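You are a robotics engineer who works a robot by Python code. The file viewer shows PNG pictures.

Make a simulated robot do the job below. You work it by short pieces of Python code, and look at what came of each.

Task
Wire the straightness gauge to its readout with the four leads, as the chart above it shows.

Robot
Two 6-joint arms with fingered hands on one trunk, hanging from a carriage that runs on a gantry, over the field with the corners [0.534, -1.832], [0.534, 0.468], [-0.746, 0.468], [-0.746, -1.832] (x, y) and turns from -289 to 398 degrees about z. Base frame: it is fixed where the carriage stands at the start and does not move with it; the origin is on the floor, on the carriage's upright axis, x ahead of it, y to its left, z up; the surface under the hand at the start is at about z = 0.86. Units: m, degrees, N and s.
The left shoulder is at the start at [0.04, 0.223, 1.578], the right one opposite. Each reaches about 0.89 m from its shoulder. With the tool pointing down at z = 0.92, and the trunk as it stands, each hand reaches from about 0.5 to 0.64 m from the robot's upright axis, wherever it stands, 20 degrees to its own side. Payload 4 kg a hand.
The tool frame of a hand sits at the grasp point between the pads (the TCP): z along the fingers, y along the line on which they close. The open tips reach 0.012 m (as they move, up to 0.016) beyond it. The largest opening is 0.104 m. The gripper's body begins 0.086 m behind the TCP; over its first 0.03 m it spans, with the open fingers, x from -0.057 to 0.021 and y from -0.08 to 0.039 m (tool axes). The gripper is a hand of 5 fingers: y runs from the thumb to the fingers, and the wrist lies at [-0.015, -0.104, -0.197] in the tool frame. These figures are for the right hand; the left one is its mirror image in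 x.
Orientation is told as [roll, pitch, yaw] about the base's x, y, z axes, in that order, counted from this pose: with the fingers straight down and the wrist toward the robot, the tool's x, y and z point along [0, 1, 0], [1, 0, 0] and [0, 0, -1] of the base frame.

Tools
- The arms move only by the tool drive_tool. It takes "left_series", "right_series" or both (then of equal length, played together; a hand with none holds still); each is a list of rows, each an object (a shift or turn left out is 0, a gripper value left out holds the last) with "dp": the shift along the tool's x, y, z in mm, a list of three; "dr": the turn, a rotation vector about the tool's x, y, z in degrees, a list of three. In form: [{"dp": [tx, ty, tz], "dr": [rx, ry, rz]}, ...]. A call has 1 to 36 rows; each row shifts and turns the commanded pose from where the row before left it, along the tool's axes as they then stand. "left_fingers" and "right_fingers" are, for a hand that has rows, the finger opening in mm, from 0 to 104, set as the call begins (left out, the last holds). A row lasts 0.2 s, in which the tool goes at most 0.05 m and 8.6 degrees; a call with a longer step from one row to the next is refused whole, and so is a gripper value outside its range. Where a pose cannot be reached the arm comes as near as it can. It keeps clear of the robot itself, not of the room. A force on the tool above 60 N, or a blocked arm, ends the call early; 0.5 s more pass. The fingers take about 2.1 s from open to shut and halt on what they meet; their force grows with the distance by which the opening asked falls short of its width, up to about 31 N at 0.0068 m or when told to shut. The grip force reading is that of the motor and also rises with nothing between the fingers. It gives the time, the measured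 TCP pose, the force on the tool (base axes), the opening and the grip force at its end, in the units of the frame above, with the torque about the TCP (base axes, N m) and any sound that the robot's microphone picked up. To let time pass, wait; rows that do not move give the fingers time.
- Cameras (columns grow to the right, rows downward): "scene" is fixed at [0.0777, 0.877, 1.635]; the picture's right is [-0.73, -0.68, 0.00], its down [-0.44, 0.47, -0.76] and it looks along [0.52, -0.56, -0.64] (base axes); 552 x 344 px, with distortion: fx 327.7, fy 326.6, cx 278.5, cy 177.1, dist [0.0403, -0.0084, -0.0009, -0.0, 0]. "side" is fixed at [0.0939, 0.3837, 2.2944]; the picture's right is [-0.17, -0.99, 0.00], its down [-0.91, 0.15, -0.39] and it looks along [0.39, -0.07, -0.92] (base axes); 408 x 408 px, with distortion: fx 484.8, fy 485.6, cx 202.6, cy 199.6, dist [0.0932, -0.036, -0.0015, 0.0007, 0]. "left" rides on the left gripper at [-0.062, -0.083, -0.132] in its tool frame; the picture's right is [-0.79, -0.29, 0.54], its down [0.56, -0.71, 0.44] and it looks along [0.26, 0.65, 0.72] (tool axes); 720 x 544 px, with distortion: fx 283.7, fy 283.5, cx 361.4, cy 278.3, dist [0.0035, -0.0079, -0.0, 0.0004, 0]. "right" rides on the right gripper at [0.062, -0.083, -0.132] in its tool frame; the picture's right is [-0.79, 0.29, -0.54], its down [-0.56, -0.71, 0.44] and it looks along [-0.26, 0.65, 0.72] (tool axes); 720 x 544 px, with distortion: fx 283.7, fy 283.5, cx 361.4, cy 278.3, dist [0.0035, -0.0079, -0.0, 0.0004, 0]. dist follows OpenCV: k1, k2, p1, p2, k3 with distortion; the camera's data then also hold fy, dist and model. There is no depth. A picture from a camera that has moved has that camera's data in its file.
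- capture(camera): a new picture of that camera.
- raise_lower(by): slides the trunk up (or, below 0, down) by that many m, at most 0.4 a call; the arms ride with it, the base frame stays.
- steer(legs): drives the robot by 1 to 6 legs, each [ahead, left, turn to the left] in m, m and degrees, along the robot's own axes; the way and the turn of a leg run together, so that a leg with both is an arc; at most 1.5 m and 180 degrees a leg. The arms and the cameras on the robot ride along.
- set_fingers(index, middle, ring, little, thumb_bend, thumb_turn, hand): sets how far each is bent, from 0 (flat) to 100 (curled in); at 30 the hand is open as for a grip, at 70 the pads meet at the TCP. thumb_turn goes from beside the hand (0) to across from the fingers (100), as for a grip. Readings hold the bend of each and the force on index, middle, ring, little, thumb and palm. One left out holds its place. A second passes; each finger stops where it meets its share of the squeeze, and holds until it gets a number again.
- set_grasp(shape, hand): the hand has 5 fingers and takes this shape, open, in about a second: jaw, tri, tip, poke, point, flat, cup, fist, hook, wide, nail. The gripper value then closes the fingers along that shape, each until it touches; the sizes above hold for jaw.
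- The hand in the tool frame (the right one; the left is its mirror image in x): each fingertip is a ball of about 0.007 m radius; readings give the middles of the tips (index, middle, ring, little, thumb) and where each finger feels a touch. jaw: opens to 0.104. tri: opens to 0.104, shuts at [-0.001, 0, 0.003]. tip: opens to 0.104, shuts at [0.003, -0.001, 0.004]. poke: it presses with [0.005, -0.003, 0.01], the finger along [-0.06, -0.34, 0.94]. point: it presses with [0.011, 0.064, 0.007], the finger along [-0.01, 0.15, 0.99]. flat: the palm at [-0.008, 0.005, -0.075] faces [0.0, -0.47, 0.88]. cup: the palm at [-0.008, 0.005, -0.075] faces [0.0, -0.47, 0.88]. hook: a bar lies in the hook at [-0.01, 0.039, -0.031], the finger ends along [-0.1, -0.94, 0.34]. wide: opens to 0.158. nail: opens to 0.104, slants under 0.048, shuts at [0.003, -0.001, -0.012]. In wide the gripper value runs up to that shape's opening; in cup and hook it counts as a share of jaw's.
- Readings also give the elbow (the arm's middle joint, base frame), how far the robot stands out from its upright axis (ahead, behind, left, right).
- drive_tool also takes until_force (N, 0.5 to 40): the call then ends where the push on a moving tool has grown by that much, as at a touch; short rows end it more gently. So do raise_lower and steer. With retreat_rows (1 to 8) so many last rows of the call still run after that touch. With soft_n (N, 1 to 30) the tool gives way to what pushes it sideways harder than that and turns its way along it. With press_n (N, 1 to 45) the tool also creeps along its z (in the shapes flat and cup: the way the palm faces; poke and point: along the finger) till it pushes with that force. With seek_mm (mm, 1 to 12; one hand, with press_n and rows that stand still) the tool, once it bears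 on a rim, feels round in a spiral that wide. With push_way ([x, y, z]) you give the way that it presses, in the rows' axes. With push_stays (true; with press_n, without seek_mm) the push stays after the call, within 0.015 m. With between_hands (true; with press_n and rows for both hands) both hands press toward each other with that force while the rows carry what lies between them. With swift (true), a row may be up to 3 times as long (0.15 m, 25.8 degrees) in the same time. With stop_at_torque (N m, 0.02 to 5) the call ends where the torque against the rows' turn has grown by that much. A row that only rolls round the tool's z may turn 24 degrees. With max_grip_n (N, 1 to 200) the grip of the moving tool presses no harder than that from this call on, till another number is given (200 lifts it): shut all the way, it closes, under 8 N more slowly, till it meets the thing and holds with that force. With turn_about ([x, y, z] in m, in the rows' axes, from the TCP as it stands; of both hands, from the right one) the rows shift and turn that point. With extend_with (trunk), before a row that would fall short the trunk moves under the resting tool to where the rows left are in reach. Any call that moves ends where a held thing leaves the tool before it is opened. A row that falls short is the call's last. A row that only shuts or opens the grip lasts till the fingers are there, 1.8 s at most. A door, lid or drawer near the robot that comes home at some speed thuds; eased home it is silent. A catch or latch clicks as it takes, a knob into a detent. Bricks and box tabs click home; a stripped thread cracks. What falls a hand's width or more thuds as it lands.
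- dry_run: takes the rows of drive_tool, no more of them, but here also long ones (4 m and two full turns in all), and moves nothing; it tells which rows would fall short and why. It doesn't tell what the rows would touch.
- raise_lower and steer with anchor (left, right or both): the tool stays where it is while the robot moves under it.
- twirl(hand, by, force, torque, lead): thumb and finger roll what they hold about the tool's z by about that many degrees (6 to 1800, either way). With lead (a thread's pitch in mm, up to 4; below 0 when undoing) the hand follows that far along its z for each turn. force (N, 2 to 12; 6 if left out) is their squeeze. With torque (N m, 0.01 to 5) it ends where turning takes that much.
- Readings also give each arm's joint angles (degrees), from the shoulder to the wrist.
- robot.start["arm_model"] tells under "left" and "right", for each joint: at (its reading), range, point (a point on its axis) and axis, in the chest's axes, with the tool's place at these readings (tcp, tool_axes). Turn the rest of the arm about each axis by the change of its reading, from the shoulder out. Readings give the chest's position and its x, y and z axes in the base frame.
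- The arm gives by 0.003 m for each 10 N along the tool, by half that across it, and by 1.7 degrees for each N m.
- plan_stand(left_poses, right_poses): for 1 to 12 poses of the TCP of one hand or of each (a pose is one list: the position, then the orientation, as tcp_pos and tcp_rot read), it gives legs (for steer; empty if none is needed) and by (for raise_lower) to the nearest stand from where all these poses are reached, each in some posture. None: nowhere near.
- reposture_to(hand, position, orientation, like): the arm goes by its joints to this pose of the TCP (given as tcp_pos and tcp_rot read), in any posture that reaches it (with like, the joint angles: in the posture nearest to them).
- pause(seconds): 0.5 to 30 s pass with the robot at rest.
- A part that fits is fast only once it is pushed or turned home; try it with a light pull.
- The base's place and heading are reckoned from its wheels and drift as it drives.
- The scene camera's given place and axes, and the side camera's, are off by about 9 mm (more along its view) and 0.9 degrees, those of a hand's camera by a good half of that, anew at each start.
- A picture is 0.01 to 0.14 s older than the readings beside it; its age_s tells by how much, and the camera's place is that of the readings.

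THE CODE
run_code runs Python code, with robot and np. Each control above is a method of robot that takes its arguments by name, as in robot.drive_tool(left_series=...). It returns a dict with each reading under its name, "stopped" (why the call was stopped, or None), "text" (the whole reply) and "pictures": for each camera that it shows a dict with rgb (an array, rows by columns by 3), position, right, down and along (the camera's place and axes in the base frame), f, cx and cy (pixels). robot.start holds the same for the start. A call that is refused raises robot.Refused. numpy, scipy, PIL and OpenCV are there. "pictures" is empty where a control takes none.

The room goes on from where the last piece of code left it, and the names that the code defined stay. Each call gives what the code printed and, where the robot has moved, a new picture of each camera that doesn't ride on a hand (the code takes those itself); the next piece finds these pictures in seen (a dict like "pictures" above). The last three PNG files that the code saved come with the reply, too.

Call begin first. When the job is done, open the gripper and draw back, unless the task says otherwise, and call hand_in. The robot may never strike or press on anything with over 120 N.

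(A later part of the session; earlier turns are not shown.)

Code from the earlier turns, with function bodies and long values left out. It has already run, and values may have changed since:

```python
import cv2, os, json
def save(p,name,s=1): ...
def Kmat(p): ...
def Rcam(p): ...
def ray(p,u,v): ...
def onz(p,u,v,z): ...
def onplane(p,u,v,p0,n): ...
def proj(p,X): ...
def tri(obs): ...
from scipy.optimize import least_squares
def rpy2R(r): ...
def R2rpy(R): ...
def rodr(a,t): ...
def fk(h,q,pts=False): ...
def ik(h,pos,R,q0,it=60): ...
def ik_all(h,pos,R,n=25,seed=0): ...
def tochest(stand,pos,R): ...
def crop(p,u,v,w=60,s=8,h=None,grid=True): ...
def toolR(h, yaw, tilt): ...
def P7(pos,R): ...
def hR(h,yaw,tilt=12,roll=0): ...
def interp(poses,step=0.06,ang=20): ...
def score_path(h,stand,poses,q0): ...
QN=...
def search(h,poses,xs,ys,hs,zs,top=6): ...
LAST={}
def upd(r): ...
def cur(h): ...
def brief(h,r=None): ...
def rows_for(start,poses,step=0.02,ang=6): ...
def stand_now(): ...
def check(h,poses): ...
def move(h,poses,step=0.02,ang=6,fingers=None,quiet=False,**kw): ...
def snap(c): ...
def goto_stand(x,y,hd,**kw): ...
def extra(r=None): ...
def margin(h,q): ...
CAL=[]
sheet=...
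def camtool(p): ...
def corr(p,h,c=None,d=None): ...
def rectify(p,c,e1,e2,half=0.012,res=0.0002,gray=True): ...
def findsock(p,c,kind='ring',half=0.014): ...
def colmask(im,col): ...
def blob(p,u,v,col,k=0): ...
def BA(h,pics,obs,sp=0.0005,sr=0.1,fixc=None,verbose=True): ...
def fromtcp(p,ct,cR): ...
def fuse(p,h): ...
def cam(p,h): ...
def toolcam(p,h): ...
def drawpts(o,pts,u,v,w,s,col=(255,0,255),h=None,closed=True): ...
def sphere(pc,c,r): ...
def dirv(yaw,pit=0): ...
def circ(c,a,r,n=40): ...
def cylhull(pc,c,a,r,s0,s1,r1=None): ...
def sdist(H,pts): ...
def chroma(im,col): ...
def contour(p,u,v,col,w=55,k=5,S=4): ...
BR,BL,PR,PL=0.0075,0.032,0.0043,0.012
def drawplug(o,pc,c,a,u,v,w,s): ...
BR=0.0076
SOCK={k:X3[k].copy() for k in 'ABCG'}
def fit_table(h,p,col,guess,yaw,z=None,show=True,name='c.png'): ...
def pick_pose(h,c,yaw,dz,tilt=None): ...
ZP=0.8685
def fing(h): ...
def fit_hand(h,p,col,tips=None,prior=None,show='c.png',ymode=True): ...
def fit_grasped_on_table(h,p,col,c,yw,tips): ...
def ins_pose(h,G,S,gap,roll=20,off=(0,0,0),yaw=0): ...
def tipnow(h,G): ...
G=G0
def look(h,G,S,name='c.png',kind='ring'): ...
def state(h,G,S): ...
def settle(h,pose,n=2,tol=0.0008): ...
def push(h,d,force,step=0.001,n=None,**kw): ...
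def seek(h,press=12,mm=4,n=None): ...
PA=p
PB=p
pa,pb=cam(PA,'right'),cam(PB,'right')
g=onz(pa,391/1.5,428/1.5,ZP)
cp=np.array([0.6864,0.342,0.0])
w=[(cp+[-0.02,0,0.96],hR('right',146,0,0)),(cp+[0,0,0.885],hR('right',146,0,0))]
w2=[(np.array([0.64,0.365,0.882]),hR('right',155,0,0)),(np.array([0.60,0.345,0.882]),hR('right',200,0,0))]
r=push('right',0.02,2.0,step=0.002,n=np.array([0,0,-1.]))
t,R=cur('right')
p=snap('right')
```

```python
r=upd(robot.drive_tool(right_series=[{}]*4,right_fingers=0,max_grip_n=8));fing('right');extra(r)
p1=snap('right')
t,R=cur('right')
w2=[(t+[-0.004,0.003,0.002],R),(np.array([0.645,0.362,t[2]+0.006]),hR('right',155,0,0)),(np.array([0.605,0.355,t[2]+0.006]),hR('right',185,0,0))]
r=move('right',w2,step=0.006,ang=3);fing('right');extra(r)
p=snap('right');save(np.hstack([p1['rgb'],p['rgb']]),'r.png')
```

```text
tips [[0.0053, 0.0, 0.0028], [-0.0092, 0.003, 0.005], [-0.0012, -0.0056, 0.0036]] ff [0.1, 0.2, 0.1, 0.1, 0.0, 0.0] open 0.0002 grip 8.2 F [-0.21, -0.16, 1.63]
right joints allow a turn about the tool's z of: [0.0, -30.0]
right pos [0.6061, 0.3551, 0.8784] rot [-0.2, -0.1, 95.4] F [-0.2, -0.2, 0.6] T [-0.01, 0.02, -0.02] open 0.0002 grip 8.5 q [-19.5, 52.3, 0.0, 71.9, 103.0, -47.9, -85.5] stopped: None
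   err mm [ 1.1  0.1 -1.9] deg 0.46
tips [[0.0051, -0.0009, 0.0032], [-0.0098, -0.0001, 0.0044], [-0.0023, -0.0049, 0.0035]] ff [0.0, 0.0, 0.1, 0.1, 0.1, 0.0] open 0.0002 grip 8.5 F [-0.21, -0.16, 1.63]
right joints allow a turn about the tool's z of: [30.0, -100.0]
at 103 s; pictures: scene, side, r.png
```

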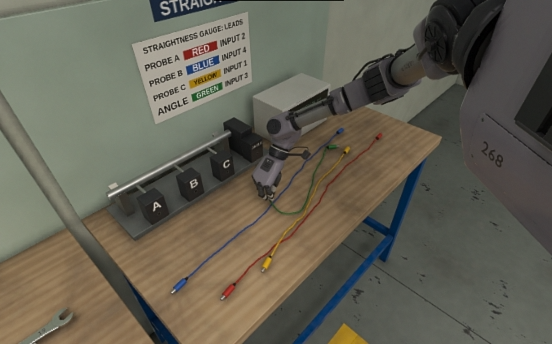

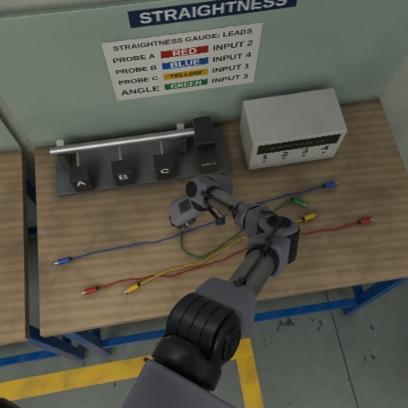

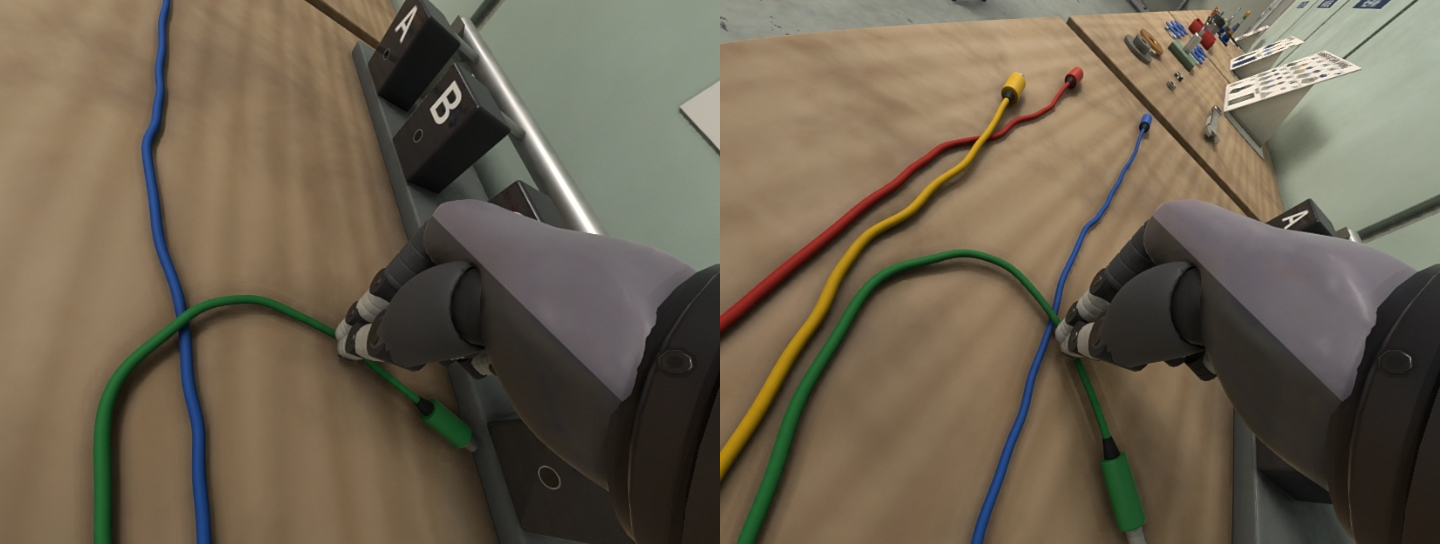

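```python
t,R=cur('right')
move('right',(t+[0,0,0.012],R),step=0.004,fingers=16,quiet=True)
w=[(t+[0,0,0.08],R),(np.array([0.64,0.36,0.97]),hR('right',130,0,0)),(np.array([0.62,0.36,0.97]),hR('right',20,10,0))]
print(check('right',w))
move('right',w,step=0.015,ang=4,fingers=30)
upd(robot.pause(seconds=0.6));p=snap('right');save(p,'r.png',1.5)
```

```text
(-1, array([-47.,  79.,   0.,  92., 133., -14., -71.]))
right pos [0.6227, 0.3487, 0.9658] rot [3.8, -2.3, 25.5] F [-1.2, 1.0, 0.3] T [0.01, 0.01, 0.01] open 0.0275 grip 0.0 q [-51.5, 61.3, 0.0, 94.8, -17.5, -19.0, 102.3] stopped: None
   err mm [  2.7 -11.3  -4.2] deg 95.55
at 111 s; pictures: scene, side, r.png
```

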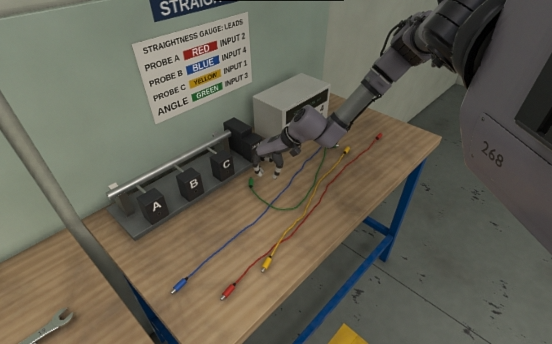

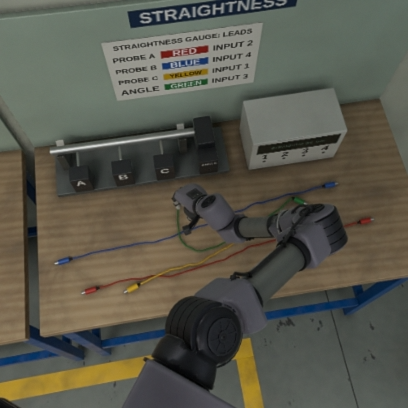

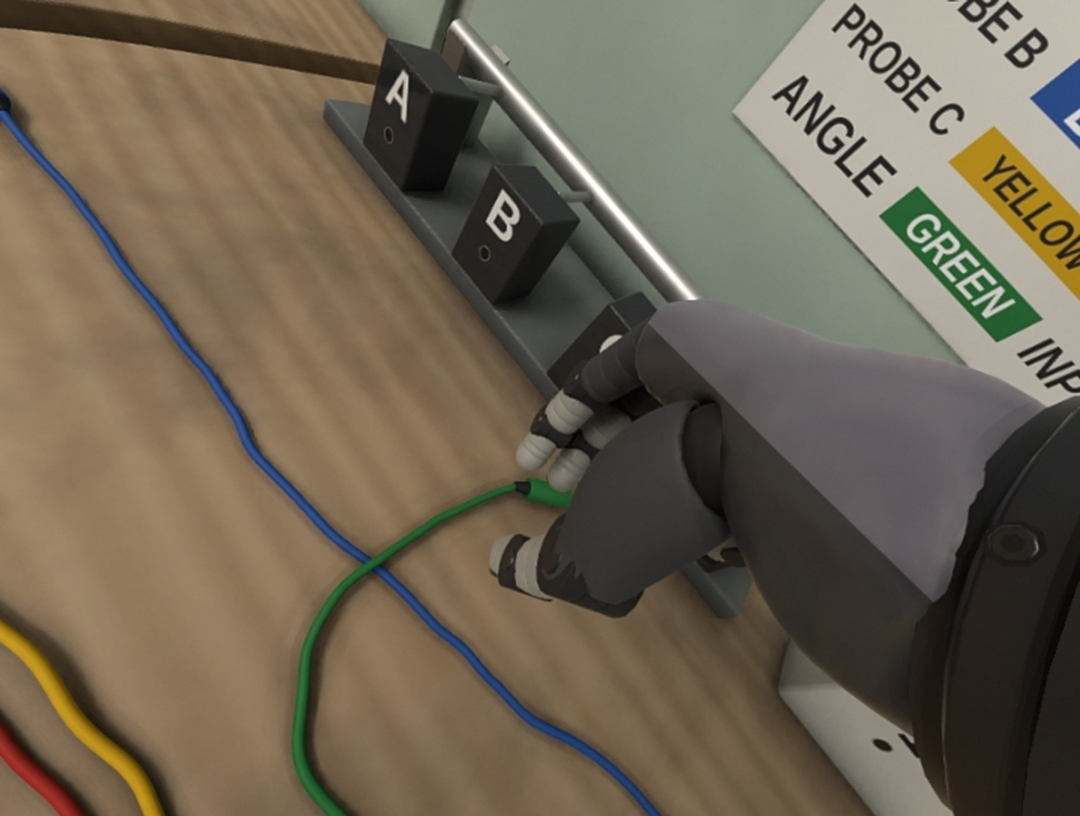

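```python
extra()
def go(h,w,minm=3,**kw):
    if isinstance(w,tuple): w=[w]
    m,q=check(h,w)
    if m<minm: raise RuntimeError('reach check %s %s'%(m,q))
    return move(h,w,**kw)
go('right',[(np.array([0.63,0.35,0.96]),hR('right',20,10,0))],step=0.015,ang=4)
upd(robot.pause(seconds=0.6));p=snap('right');save(p,'r.png',1.5);PA=p
c,yw=fit_table('right',p,'g',[0.71,0.33],-40)
```

```text
right pos [0.6304, 0.3503, 0.9594] rot [9.9, 0.1, -70.0] F [0.1, 0.2, -0.2] T [0.01, 0.0, 0.03] open 0.0275 grip 0.0 q [-14.8, 32.0, 0.0, 94.7, -3.4, -95.0, 131.0] stopped: None
   err mm [ 0.4  0.3 -0.6] deg 0.14
plug g [0.7113 0.3416 0.8685] -44.2 res 0.56
at 116 s; pictures: scene, side, r.png, c.png
```

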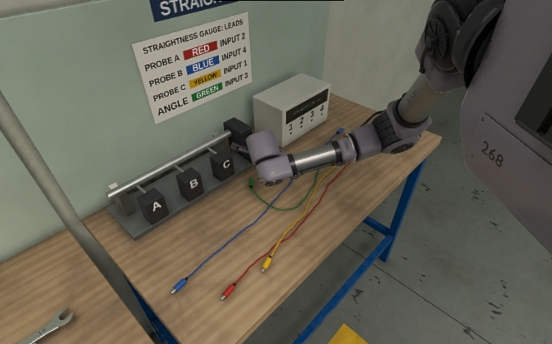

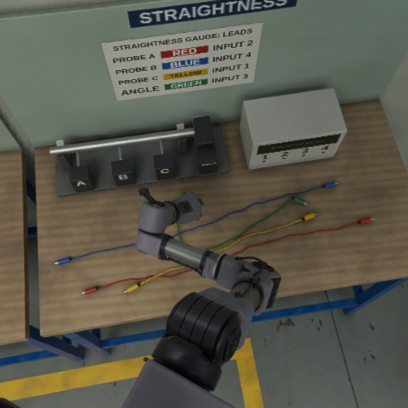

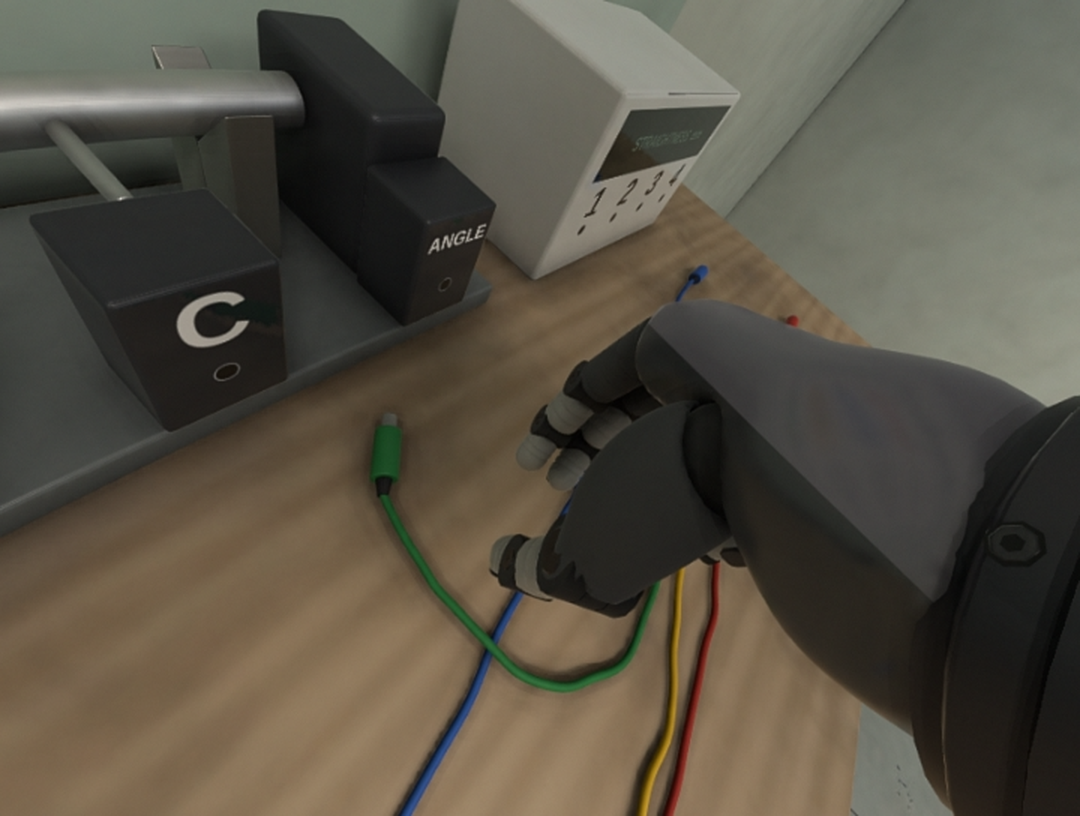

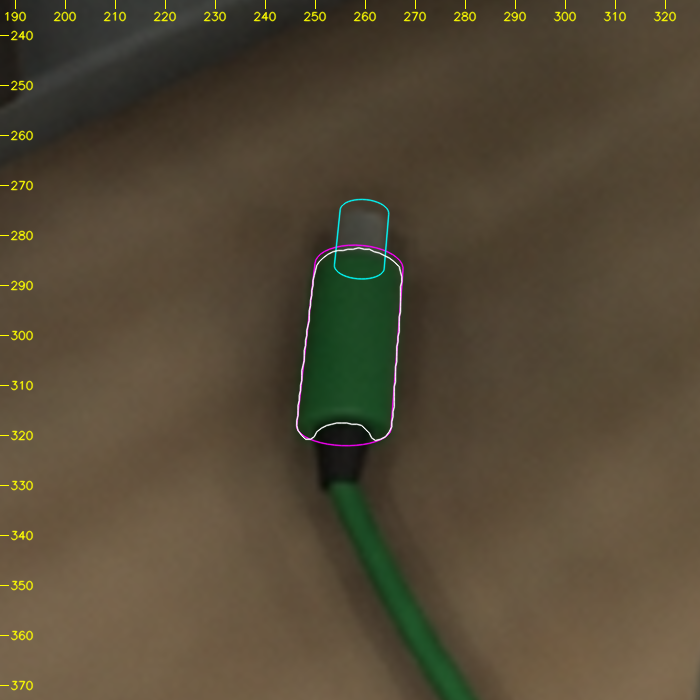

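```python
st=stand_now()
for dz in [0,-0.04,-0.08,-0.12]:
    s2=(st[0],st[1],st[2],st[3]+dz)
    path=interp([(np.array([0.68,0.345,0.93]),hR('right',10,0,0)),pick_pose('right',c,yw,0.04,0),pick_pose('right',c,yw,0.004,0)],0.04,10)
    m,qs=score_path('right',s2,path,LAST['right_joint angles']);print(dz,m,qs[-1].round())
    path=interp([ins_pose('right',G,SOCK['G'],0.04),ins_pose('right',G,SOCK['G'],-0.013)],0.04,10)
    m,qs=score_path('right',s2,path,LAST['right_joint angles']);print('   ins',m,qs[-1].round())
print('C top',tri([(cam(PA,'right'),110/1.5,303/1.5),(cam(PB,'right'),168/1.5,290/1.5),(cam(CAL[7],'right'),0,0)][:2]))
pa=cam(PA,'right');print(onplane(pa,110/1.5,303/1.5,[0.7737,0,0],[1,0,0]),onplane(pa,278/1.5,261/1.5,[0.7737,0,0],[1,0,0]),onplane(pa,628/1.5,96/1.5,[0.7737,0,0],[1,0,0]))
```

```text
0 -1 [ 30.  31.   0.  28.   6. -94. 144.]
   ins 30.934011231493116 [ -2.  48.   0.  55.  34. -68. 127.]
-0.04 -1 [  29.   34.    0.   34.   12. -104.  150.]
   ins 23.23782884020045 [-10.  54.   0.  67.  41. -71. 133.]
-0.08 -1 [  30.   37.    0.   39.   19. -111.  158.]
   ins 8.49715985072848 [-19.  63.   0.  76.  50. -71. 140.]
-0.12 -1 [  -3.   45.    0.   93.   18. -115.  130.]
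Traceback (most recent call last):
  File "code33", line 8, in <module>
    m,qs=score_path('right',s2,path,LAST['right_joint angles']);print('   ins',m,qs[-1].round())
                                                                                 ~~^^^^
IndexError: list index out of range
at 116 s; pictures: none, as the robot has not moved
```

```python
R=hR('right',-17,0,0);cc=np.array([c[0],c[1],0])
go('right',[(cc+[-0.01,0,0.93],R),(cc+[0,0,0.885],R)],step=0.012,ang=4,fingers=46)
r=push('right',0.02,2.0,step=0.002,n=np.array([0,0,-1.]));brief('right');fing('right')
p0=snap('right')
r=upd(robot.drive_tool(right_series=[{}]*4,right_fingers=0,max_grip_n=8));fing('right');extra(r)
p1=snap('right')
save(np.hstack([crop(p0,350,330,70,5),crop(p1,350,330,70,5)]),'c.png')
```

```text
Traceback (most recent call last):
  File "code34", line 3, in <module>
    go('right',[(cc+[-0.01,0,0.93],R),(cc+[0,0,0.885],R)],step=0.012,ang=4,fingers=46)
    ~~^^^^^^^^^^^^^^^^^^^^^^^^^^^^^^^^^^^^^^^^^^^^^^^^^^^^^^^^^^^^^^^^^^^^^^^^^^^^^^^^
  File "code32", line 6, in go
    if m<minm: raise RuntimeError('reach check %s %s'%(m,q))
               ^^^^^^^^^^^^^^^^^^^^^^^^^^^^^^^^^^^^^^^^^^^^^
RuntimeError: reach check -1 [ 27.  30.   0.  30.   3. -90. 138.]
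at 116 s; pictures: none, as the robot has not moved
```

```python
for hd in [-12,-8,-4,0]:
    R=hR('right',hd,0,0);print(hd,check('right',[(cc+[-0.01,0,0.93],R),(cc+[0,0,0.872],R)]))
path=interp([(np.array([0.68,0.345,0.93]),hR('right',10,0,0)),pick_pose('right',c,yw,0.04,0),pick_pose('right',c,yw,0.004,0),pick_pose('right',c,yw,0.04,0),ins_pose('right',G,SOCK['G'],0.04),ins_pose('right',G,SOCK['G'],-0.013)],0.05,15)
res=[]
for x in [0,0.05,0.1,0.15,0.2]:
  for hd in [20,30,40,50]:
    for z in [1.49,1.53,1.57]:
        m,qs=score_path('right',(x,0.465,hd,z),path,QN['right'][0])
        if m>0: res.append((round(m),x,hd,z))
print(sorted(res)[::-1][:12])
```

```text
-12 (-1, array([ 25.,  30.,   0.,  33.,   2., -89., 135.]))
-8 (-1, array([ 22.,  30.,   0.,  37.,   1., -89., 132.]))
-4 (np.float64(4.317137675347645), array([ 32.,  27.,   0.,  14.,  -6., -74., 130.]))
0 (np.float64(15.588043567201414), array([ 26.,  28.,   0.,  26.,  -5., -77., 128.]))
[(8, 0.2, 30, 1.53), (8, 0.15, 40, 1.53), (6, 0.15, 30, 1.49), (5, 0.2, 40, 1.57), (3, 0.2, 40, 1.53), (3, 0.1, 50, 1.49)]
at 116 s; pictures: none, as the robot has not moved
```

```python
R=hR('right',12,0,0)
go('right',[(np.array([0.695,0.345,0.93]),R)],step=0.012,ang=4,fingers=70)
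upd(robot.pause(seconds=0.5));fi=np.array(LAST['right_fingertips'][0]);print(LAST['right_fingertips'])
off=R@fi;off[2]=0
a0=np.array([0.722,0.303,0.8755])-off;a1=np.array([0.714,0.362,0.8755])-off
go('right',[(a0+[0,0,0.03],R),(a0,R)],step=0.006,until_force=3)
p0=snap('right')
go('right',[(a1,R)],step=0.003,until_force=4)
p1=snap('right')
t,_=cur('right')
go('right',[(t+[0,-0.008,0.002],R),(t+[-0.01,-0.008,0.05],R)],step=0.008)
upd(robot.pause(seconds=0.5));p=snap('right')
save(np.hstack([crop(q,350,320,110,2) for q in (p0,p1,p)]),'s.png')
c,yw=fit_table('right',p,'g',[0.708,0.375],10)
```

```text
right pos [0.6965, 0.3439, 0.9271] rot [0.0, 0.3, -78.3] F [0.7, -0.1, 0.3] T [0.01, -0.02, -0.02] open 0.0715 grip 0.1 q [6.4, 31.6, 0.0, 64.3, 0.7, -93.1, 121.4] stopped: None
   err mm [ 1.5 -1.1 -2.9] deg 0.42
[[0.0097, 0.042, 0.0036], [-0.0099, 0.0422, 0.0039], [-0.0262, -0.0068, -0.0555], [-0.0425, -0.0105, -0.0622], [-0.0006, -0.0428, 0.0033]]
right pos [0.7023, 0.3419, 0.8781] rot [-0.3, 0.0, -78.2] F [-0.2, 0.4, 0.0] T [-0.02, 0.03, 0.0] open 0.0715 grip 0.1 q [14.1, 27.7, 0.0, 45.0, -4.8, -81.0, 120.8] stopped: None
   err mm [-1.5 -0.2  2.6] deg 0.36
right pos [0.6954, 0.4027, 0.8755] rot [0.1, 0.3, -77.9] F [-0.3, -0.4, 1.0] T [-0.02, 0.01, 0.01] open 0.0718 grip 0.0 q [20.3, 22.5, 0.0, 40.4, -10.7, -81.6, 122.6] stopped: None
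   err mm [-0.4  1.6  0. ] deg 0.33
right pos [0.6857, 0.3943, 0.9271] rot [0.0, -0.4, -77.8] F [-0.5, 0.7, -0.2] T [-0.02, 0.01, 0.0] open 0.0718 grip 0.0 q [11.8, 25.7, 0.0, 61.5, -6.5, -95.3, 121.2] stopped: None
   err mm [ 0.3 -0.4  1.6] deg 0.45
plug g [0.7249 0.3713 0.8685] -34.4 res 0.3
at 128 s; pictures: scene, side, s.png, c.png
```

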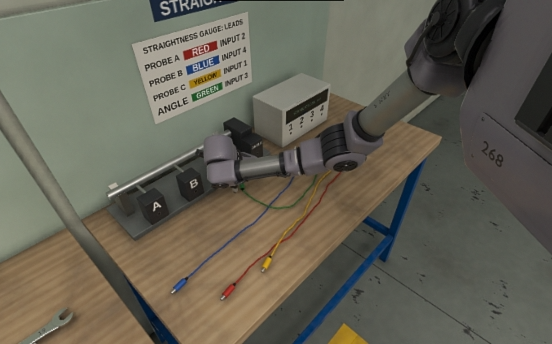

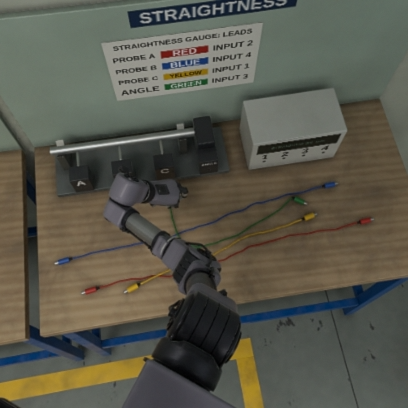

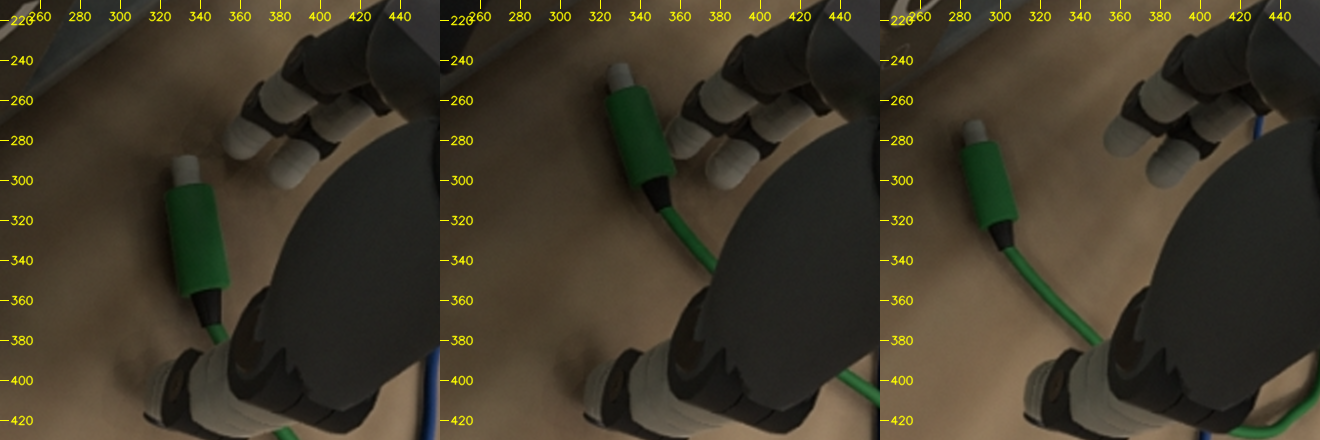

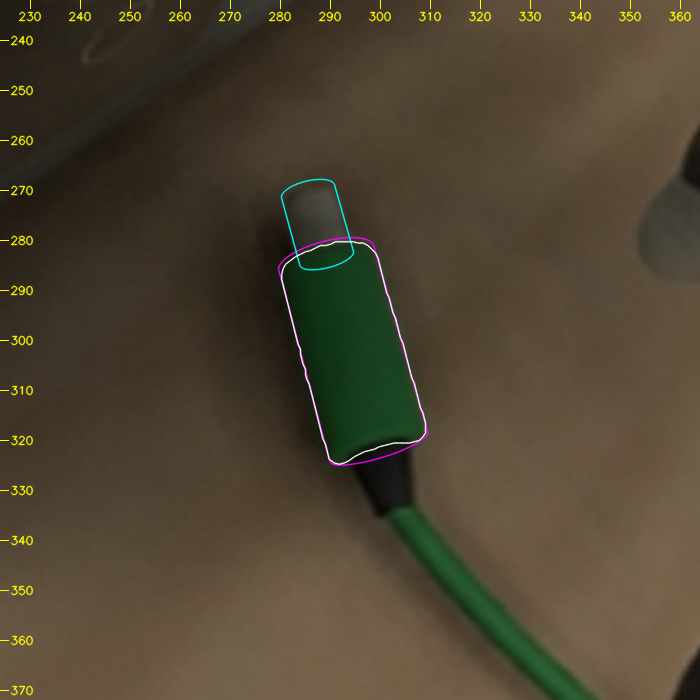

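```python
cc=np.array([c[0]-0.004,c[1]+0.001,0])
for hd in [0,3,6,9,12]:
    R=hR('right',hd,0,0);m=check('right',[(cc+[-0.005,0,0.92],R),(cc+[0,0,0.870],R)]);print(hd,m)
    if m[0]>6: break
go('right',[(cc+[-0.005,0,0.92],R),(cc+[0,0,0.885],R)],step=0.01,ang=4,fingers=50)
r=push('right',0.02,2.0,step=0.002,n=np.array([0,0,-1.]));brief('right');fing('right')
p0=snap('right')
r=upd(robot.drive_tool(right_series=[{}]*4,right_fingers=0,max_grip_n=8));fing('right');extra(r)
p1=snap('right')
save(np.hstack([crop(p0,350,330,70,5),crop(p1,350,330,70,5)]),'c.png')
```

```text
0 (-1, array([ 27.,  27.,   0.,  30.,  -6., -83., 128.]))
3 (-1, array([ 24.,  27.,   0.,  34.,  -6., -83., 126.]))
6 (np.float64(5.628773118374493), array([ 32.,  25.,   0.,  16., -11., -71., 125.]))
9 (np.float64(13.506885098384377), array([ 28.,  25.,   0.,  24., -10., -73., 123.]))
right pos [0.7193, 0.3741, 0.885] rot [0.1, -0.1, -81.0] F [-0.5, -0.6, 0.2] T [0.01, 0.03, 0.01] open 0.0502 grip 0.0 q [24.4, 25.7, 0.0, 32.4, -8.9, -78.7, 122.3] stopped: None
   err mm [-1.6  1.8  0. ] deg 0.14
right joints allow a turn about the tool's z of: [0.0, -110.0]
stopped in row 9 (right hand): the force on the tool changed by as much as was asked; the commanded pose now lies on the row's line, as far along as the tool got
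right pos [0.7217, 0.3739, 0.8721] rot [0.1, -0.2, -81.0] F [0.3, -0.1, 0.1] T [0.01, -0.01, 0.03] open 0.0503 grip 0.0 q [28.9, 24.9, 0.0, 22.3, -11.3, -72.7, 123.2] stopped: stopped in row 9 (right hand): the force on the tool changed by as much as was asked; the commanded pose now lies on the row's line, as far along as the tool got
tips [[0.0073, 0.0317, 0.0037], [-0.0101, 0.0324, 0.0038], [0.0005, -0.0338, 0.003]] ff [0.0, 0.5, 0.1, 0.0, 0.1, 0.0] open 0.0503 grip 0.0 F [-0.05, -0.09, 0.12]
tips [[0.0059, 0.0103, 0.0046], [-0.01, 0.0089, 0.0034], [0.0002, -0.0191, 0.003]] ff [3.1, 0.0, 0.0, 0.1, 1.3, 0.2] open 0.01 grip 0.0 F [-0.08, -0.36, 0.77]
right joints allow a turn about the tool's z of: [0.0, -110.0]
at 134 s; pictures: scene, side, c.png
```

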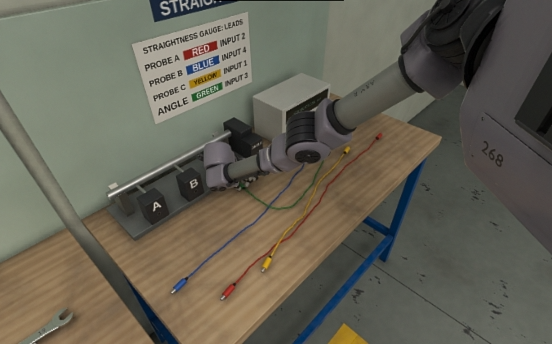

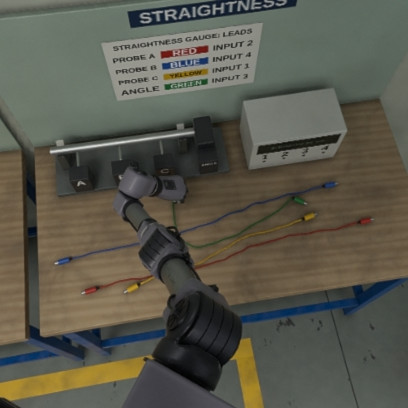

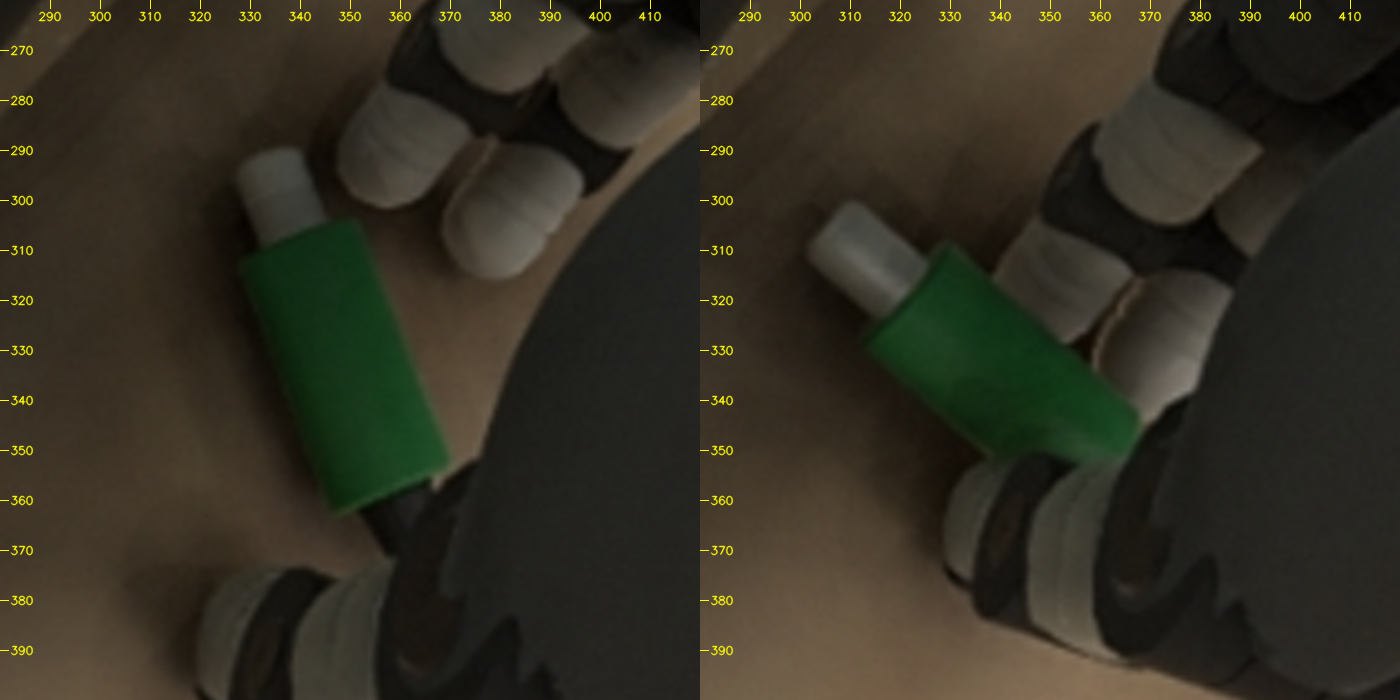

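```python
r=upd(robot.drive_tool(right_series=[{}]*6,right_fingers=0,max_grip_n=9));fing('right');extra(r)
p0=snap('right')
t,R=cur('right')
go('right',[(t+[-0.01,0,0.004],R),(np.array([0.675,0.385,t[2]+0.004]),hR('right',40,0,0))],step=0.006,ang=3);fing('right')
r=push('right',0.008,1.5,step=0.001,n=np.array([0,0,-1.]));brief('right');fing('right')
p1=snap('right')
r=upd(robot.drive_tool(right_series=[{}]*4,right_fingers=28));fing('right')
t,R=cur('right');go('right',(t+[0,0,0.025],R),step=0.006);upd(robot.pause(seconds=0.5));p=snap('right')
save(np.hstack([crop(q,350,330,70,3) for q in (p0,p1,p)]),'s.png')
c,yw=fit_table('right',p,'g',[0.678,0.387],35)
```

```text
tips [[0.0069, 0.0075, 0.0051], [-0.0102, 0.0052, 0.0036], [-0.0015, -0.0193, 0.0023]] ff [6.8, 4.1, 0.0, 0.0, 10.2, 0.0] open 0.0069 grip 9.0 F [0.11, -0.37, 2.08]
right joints allow a turn about the tool's z of: [0.0, -110.0]
right pos [0.6746, 0.387, 0.8762] rot [0.1, 0.0, -50.1] F [-0.2, 0.9, 0.0] T [-0.02, 0.01, -0.01] open 0.005 grip 6.5 q [1.2, 24.5, 0.0, 64.7, -12.2, -74.3, 105.2] stopped: None
   err mm [-0.4  2.  -0.1] deg 0.14
tips [[0.0069, 0.0075, 0.0051], [-0.0102, 0.0052, 0.0036], [0.0003, -0.018, 0.0037]] ff [5.0, 2.0, 0.1, 0.0, 6.8, 0.0] open 0.005 grip 6.5 F [0.11, -0.37, 2.08]
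right joints allow a turn about the tool's z of: [60.0, -90.0]
stopped in row 5 (right hand): the force on the tool changed by as much as was asked; the commanded pose now lies on the row's line, as far along as the tool got
right pos [0.6762, 0.3856, 0.8744] rot [0.0, 0.1, -50.1] F [0.7, 0.6, 0.3] T [0.01, -0.01, 0.03] open 0.0051 grip 6.2 q [1.5, 24.4, 0.0, 63.9, -12.3, -73.7, 105.3] stopped: stopped in row 5 (right hand): the force on the tool changed by as much as was asked; the commanded pose now lies on the row's line, as far along as the tool got
tips [[0.0069, 0.0075, 0.0051], [-0.0101, 0.0063, 0.0049], [0.0002, -0.0178, 0.0032]] ff [5.2, 2.0, 0.1, 0.1, 6.7, 0.1] open 0.0051 grip 6.2 F [0.11, -0.37, 2.08]
tips [[0.0065, 0.0211, 0.0037], [-0.0097, 0.0203, 0.0041], [0.0003, -0.0228, 0.0031]] ff [0.0, 0.0, 0.0, 0.0, 0.2, 0.0] open 0.0286 grip 0.0 F [0.19, -0.05, 0.48]
right pos [0.6743, 0.3862, 0.8972] rot [0.0, 0.1, -50.1] F [-0.3, 0.3, 0.8] T [0.01, 0.0, 0.02] open 0.0284 grip 0.1 q [-0.6, 26.1, 0.0, 70.6, -10.1, -78.4, 104.5] stopped: None
   err mm [-1.6  0.5 -1.9] deg 0.0
plug g [0.683  0.3961 0.8685] 11.5 res 0.27
at 144 s; pictures: scene, side, s.png, c.png
```

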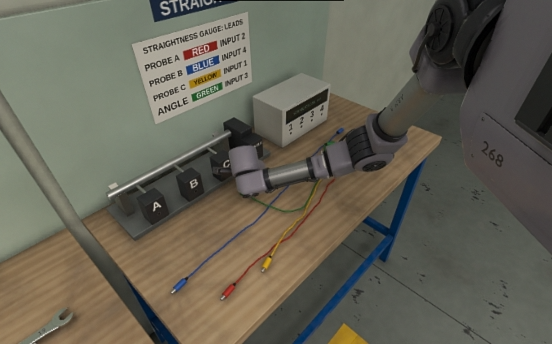

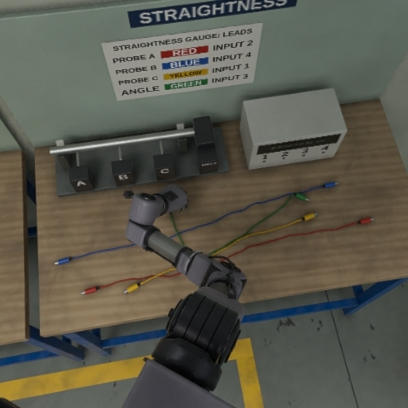

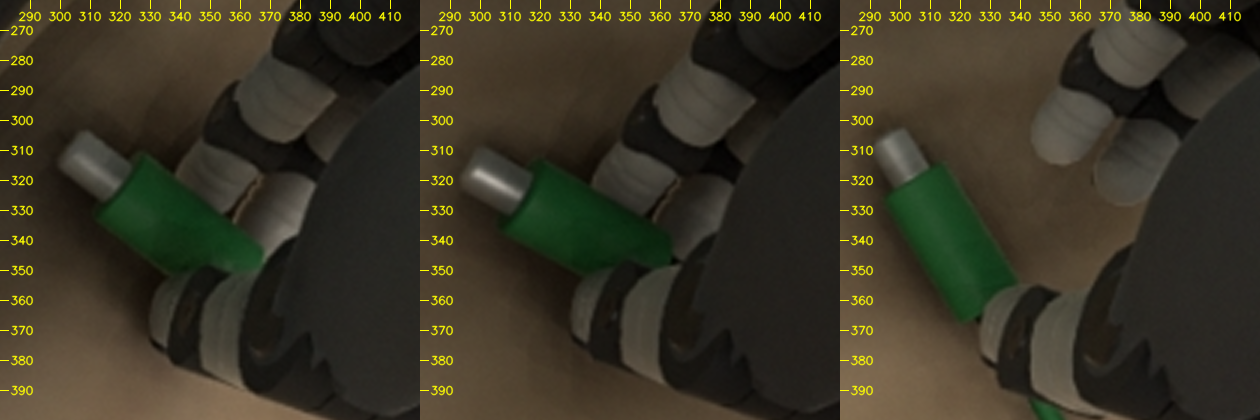

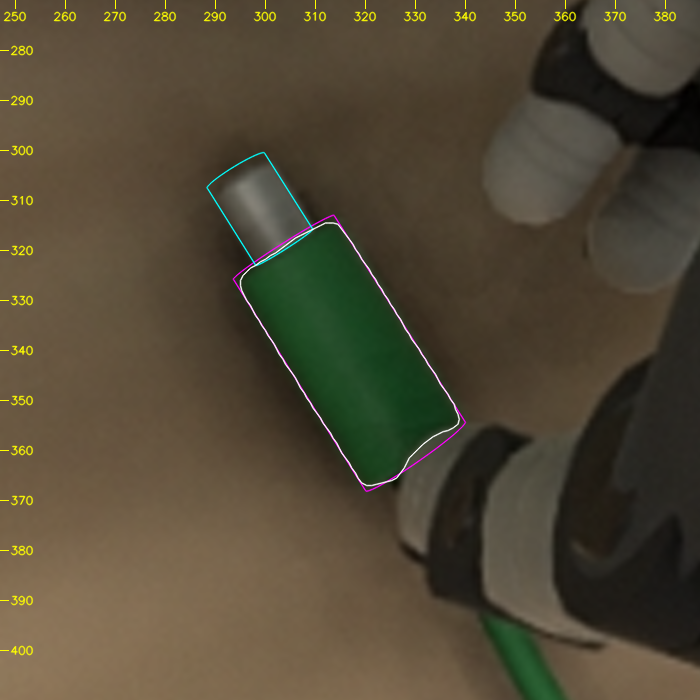

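```python
TILT=3;FWD=0.0035
DOWN=np.array([0,0,-1.])
def grab(h,col,c,yw,press=4.0,grip=25,op=24):
    go(h,pick_pose(h,c,yw,0.03),step=0.008,ang=4,fingers=op,quiet=True);upd(robot.pause(seconds=0.5))
    go(h,pick_pose(h,c,yw,0.013),step=0.005,quiet=True);upd(robot.pause(seconds=0.5))
    p=snap(h);G=fit_grasped_on_table(h,p,col,c,yw,LAST[h+'_fingertips'])
    sg=1 if h=='right' else -1
    t,R=cur(h);cw=t+R@G[0];aw=R@G[1];yw=np.degrees(np.arctan2(aw[1],aw[0]))
    go(h,pick_pose(h,cw,yw,0.008),step=0.003,quiet=True)
    r=push(h,0.012,2.0,step=0.001,n=DOWN);brief(h)
    p0=snap(h)
    r=upd(robot.drive_tool(**{h+'_series':[{}]*4},press_n=press));fing(h);brief(h)
    r=upd(robot.drive_tool(**{h+'_series':[{}]*6,h+'_fingers':0},max_grip_n=grip));fing(h);brief(h);extra(r)
    p1=snap(h);G=fit_grasped_on_table(h,p1,col,cw,yw,LAST[h+'_fingertips'])
    return G,p0,p1
G,p0,p1=grab('right','g',c,yw)
t,R=cur('right');go('right',(t+[0,0,0.03],R),step=0.004);upd(robot.pause(seconds=0.6));fing('right');p2=snap('right')
upd(robot.pause(seconds=5));fing('right');p3=snap('right')
def ov(h,p,G,w=45,s=5):
    tc=toolcam(p,h);u,v=proj(tc,np.array([0.008*(1 if h=='right' else -1),0,0.004]))[0];o=crop(p,u,v,w,s);drawplug(o,tc,*G,u,v,w,s);return o
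save(sheet([ov('right',q,G,45,6) for q in (p0,p1,p2,p3)],2),'s.png')
```

```text
on table c [ 2.4  1.4 12.5] axis yaw -0.1 tilt 3.2 tip [30.3  1.4 14. ] dists [np.float64(19.3), np.float64(19.4), np.float64(23.7)]
right joints allow a turn about the tool's z of: [30.0, -110.0]
stopped in row 8 (right hand): the force on the tool changed by as much as was asked; the commanded pose now lies on the row's line, as far along as the tool got
right pos [0.6784, 0.3908, 0.8714] rot [2.9, 0.1, -78.3] F [-0.5, -0.1, 1.2] T [0.01, 0.0, 0.01] open 0.023 grip 0.1 q [13.1, 22.4, 0.0, 50.3, -10.2, -83.5, 126.1] stopped: stopped in row 8 (right hand): the force on the tool changed by as much as was asked; the commanded pose now lies on the row's line, as far along as the tool got
tips [[0.0073, 0.019, 0.0047], [-0.0101, 0.0192, 0.0039], [0.0005, -0.0205, 0.0034]] ff [0.1, 3.0, 0.1, 0.0, 1.5, 0.0] open 0.0241 grip 0.0 F [-1.1, -0.07, 3.55]
right pos [0.6795, 0.3927, 0.8717] rot [2.9, 0.1, -78.3] F [-0.3, 0.0, 4.4] T [-0.03, 0.03, 0.0] open 0.0241 grip 0.0 q [13.2, 22.4, 0.0, 50.0, -10.2, -83.4, 126.1] stopped: None
tips [[0.0074, 0.0137, 0.0037], [-0.0103, 0.013, 0.0036], [-0.0001, -0.012, 0.0017]] ff [13.5, 13.3, 0.1, 0.0, 24.8, 0.1] open 0.0103 grip 24.7 F [-0.09, 0.1, 3.63]
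right pos [0.6794, 0.3931, 0.8712] rot [3.0, 0.1, -78.3] F [0.6, -0.1, 1.7] T [-0.02, 0.01, 0.0] open 0.0103 grip 24.7 q [13.2, 22.4, 0.0, 49.9, -10.3, -83.2, 126.2] stopped: None
right joints allow a turn about the tool's z of: [30.0, -110.0]
on table c [2.1 0.2 2.8] axis yaw 2.1 tilt 3.0 tip [30.   1.3  4.3] dists [np.float64(13.3), np.float64(13.3), np.float64(12.2)]
right pos [0.6794, 0.393, 0.8992] rot [3.0, 0.1, -78.2] F [-0.7, 0.3, 0.3] T [0.0, -0.02, 0.0] open 0.0097 grip 25.1 q [10.2, 24.1, 0.0, 59.2, -8.1, -89.6, 125.2] stopped: None
   err mm [ 0.  -0.1 -2. ] deg 0.1
tips [[0.0074, 0.0137, 0.0037], [-0.0103, 0.013, 0.0036], [-0.0013, -0.0116, 0.0021]] ff [12.0, 12.0, 0.1, 0.0, 24.0, 0.0] open 0.0097 grip 25.3 F [0.01, -0.16, -0.32]
tips [[0.0074, 0.0137, 0.0037], [-0.0099, 0.0116, 0.0032], [-0.0005, -0.0118, 0.0031]] ff [12.3, 11.3, 0.0, 0.1, 23.6, 0.0] open 0.0098 grip 25.4 F [0.06, -0.14, -0.39]
at 161 s; pictures: scene, side, s.png
```

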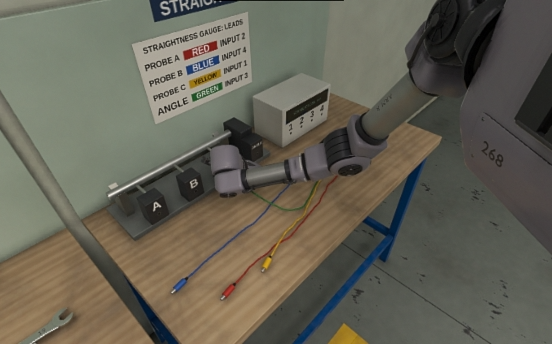

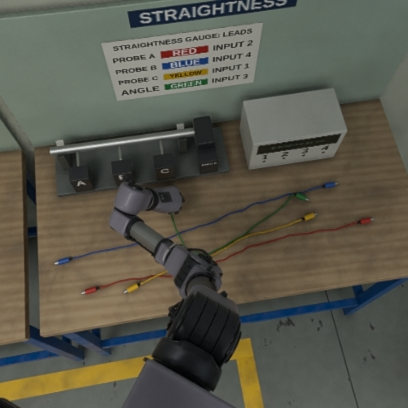

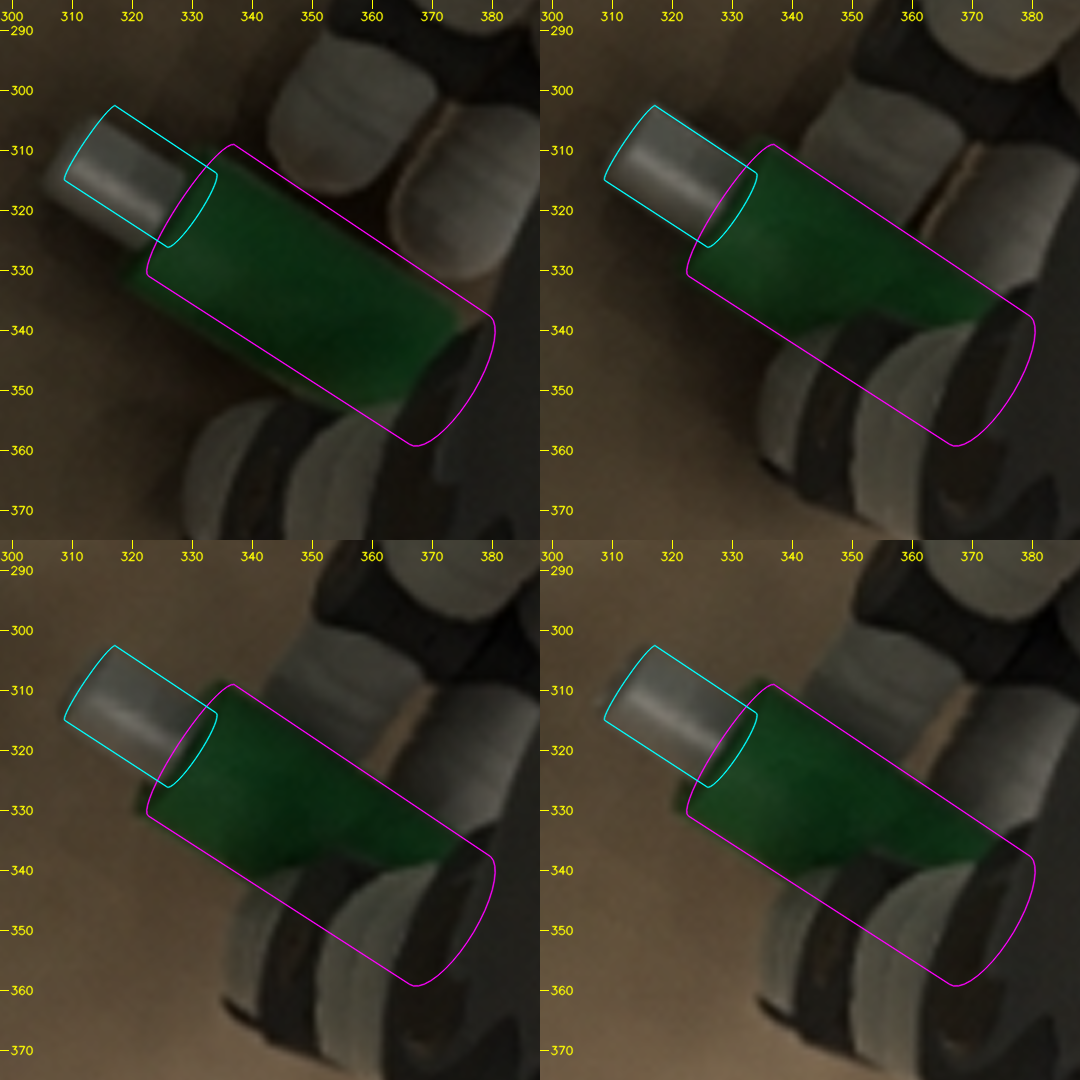

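```python
LOG=[]
def snap(c):
    r=robot.capture(camera=c);p=r['pictures'][c]
    if c in('left','right'):
        p['tcp']=cur(c);p['tips']=np.array(LAST[c+'_fingertips']);p['stand']=stand_now();p['h']=c;LOG.append(p)
    return p
def hand_pts(h,p,col,G):
    tc=toolcam(p,h);sg=1 if h=='right' else -1;c0,a0=G
    u,v=proj(tc,c0+a0*0.012)[0];ct_=contour(p,u,v,col);T=p.get('tips',np.array(LAST[h+'_fingertips']))[4]
    H1=cv2.convexHull(np.r_[sphere(tc,T,0.0095),sphere(tc,T+np.array([0,-0.012,-0.016]),0.012),sphere(tc,T+np.array([-sg*0.004,-0.015,-0.04]),0.017)].astype(np.float32))[:,0,:].astype(float)
    s_ax=proj(tc,c0-a0*0.008)[0];return ct_[(sdist(H1,ct_)>0.5)&(sg*(ct_[:,0]-s_ax[0])<0)]
def refit(h,p,col,G,mode='y'):
    # mode y: keep depth (z, tilt), fit x,y,yaw.  mode z: keep y,yaw, fit x,z,tilt
    tc=toolcam(p,h);pts=hand_pts(h,p,col,G);c0,a0=G;k=1 if mode=='y' else 2
    def un(x):
        c=c0.copy();a=a0.copy();c[0]+=x[0];c[k]+=x[1];a[k]+=x[2]*10;return c,a/np.linalg.norm(a)
    f=lambda x: sdist(cylhull(tc,*un(x),BR,-BL/2+0.0002,BL/2-0.0002),pts)
    s_=least_squares(f,np.zeros(3),loss='soft_l1',f_scale=0.4,x_scale=0.001,jac='3-point');c,a=un(s_.x)
    print('refit',mode,'c',(c*1000).round(1),'yaw',np.degrees(np.arctan2(a[1],abs(a[0]))).round(1),'tilt',np.degrees(np.arctan2(a[2],abs(a[0]))).round(1),'tip',((c+a*(BL/2+PL))*1000).round(1),'px',np.abs(f(s_.x)).mean().round(2))
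    return c,a
G=refit('right',p3,'g',G)
S=SOCK['G'].copy();t,R=cur('right')
go('right',[(t+[-0.01,-0.01,0.03],R),ins_pose('right',G,S,0.07,roll=0,off=(0,0.02,0.015),yaw=10)],step=0.012,ang=4,quiet=True)
V=[]
for kw in [dict(gap=0.07,roll=0,off=(0,0.02,0.0),yaw=15),dict(gap=0.065,roll=-10,off=(0,0,0.0),yaw=15),dict(gap=0.06,roll=40),dict(gap=0.06,roll=20)]:
    ps=ins_pose('right',G,S,**kw)
    if check('right',[ps])[0]<3: print('skip',kw);continue
    go('right',ps,step=0.012,ang=4,quiet=True);upd(robot.pause(seconds=0.6));p=snap('right');uv,mx,X=findsock(cam(p,'right'),S,'ring',0.012);print(kw,X,round(mx,2));V.append((p,uv))
print(tri([(cam(p,'right'),*uv) for p,uv in V]));fing('right')
G2=refit('right',p,'g',G);refit('right',p,'g',G,'z')
save(sheet([crop(p,*uv,30,5) for p,uv in V],4),'s.png');save(ov('right',p,G,45,8),'c.png')
```

```text
refit y c [2.1 0.  2.8] yaw 2.9 tilt 3.0 tip [30.1  1.4  4.3] px 0.43
{'gap': 0.07, 'roll': 0, 'off': (0, 0.02, 0.0), 'yaw': 15} [0.7735 0.2475 0.9092] 0.78
{'gap': 0.065, 'roll': -10, 'off': (0, 0, 0.0), 'yaw': 15} [0.7735 0.2457 0.9084] 0.78
{'gap': 0.06, 'roll': 40} [0.7735 0.2479 0.9096] 0.7
{'gap': 0.06, 'roll': 20} [0.7735 0.2485 0.9114] 0.69
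(array([0.7731, 0.2478, 0.9102]), [0.0003075479853214914, 0.0010066992912595362, 0.00019664781768154434, 0.0007883448755282872])
tips [[0.0066, 0.012, 0.0036], [-0.0103, 0.0126, 0.0019], [-0.0009, -0.0129, 0.0026]] ff [12.9, 10.3, 0.0, 0.1, 23.3, 0.0] open 0.0089 grip 24.5 F [-0.03, 0.19, -0.28]
refit y c [ 1.7 -1.1  2.8] yaw 2.6 tilt 3.0 tip [29.7  0.2  4.3] px 0.43
refit z c [1.4 0.  4.3] yaw 2.9 tilt 6.0 tip [29.2  1.4  7.3] px 0.35
at 174 s; pictures: scene, side, s.png, c.png
```

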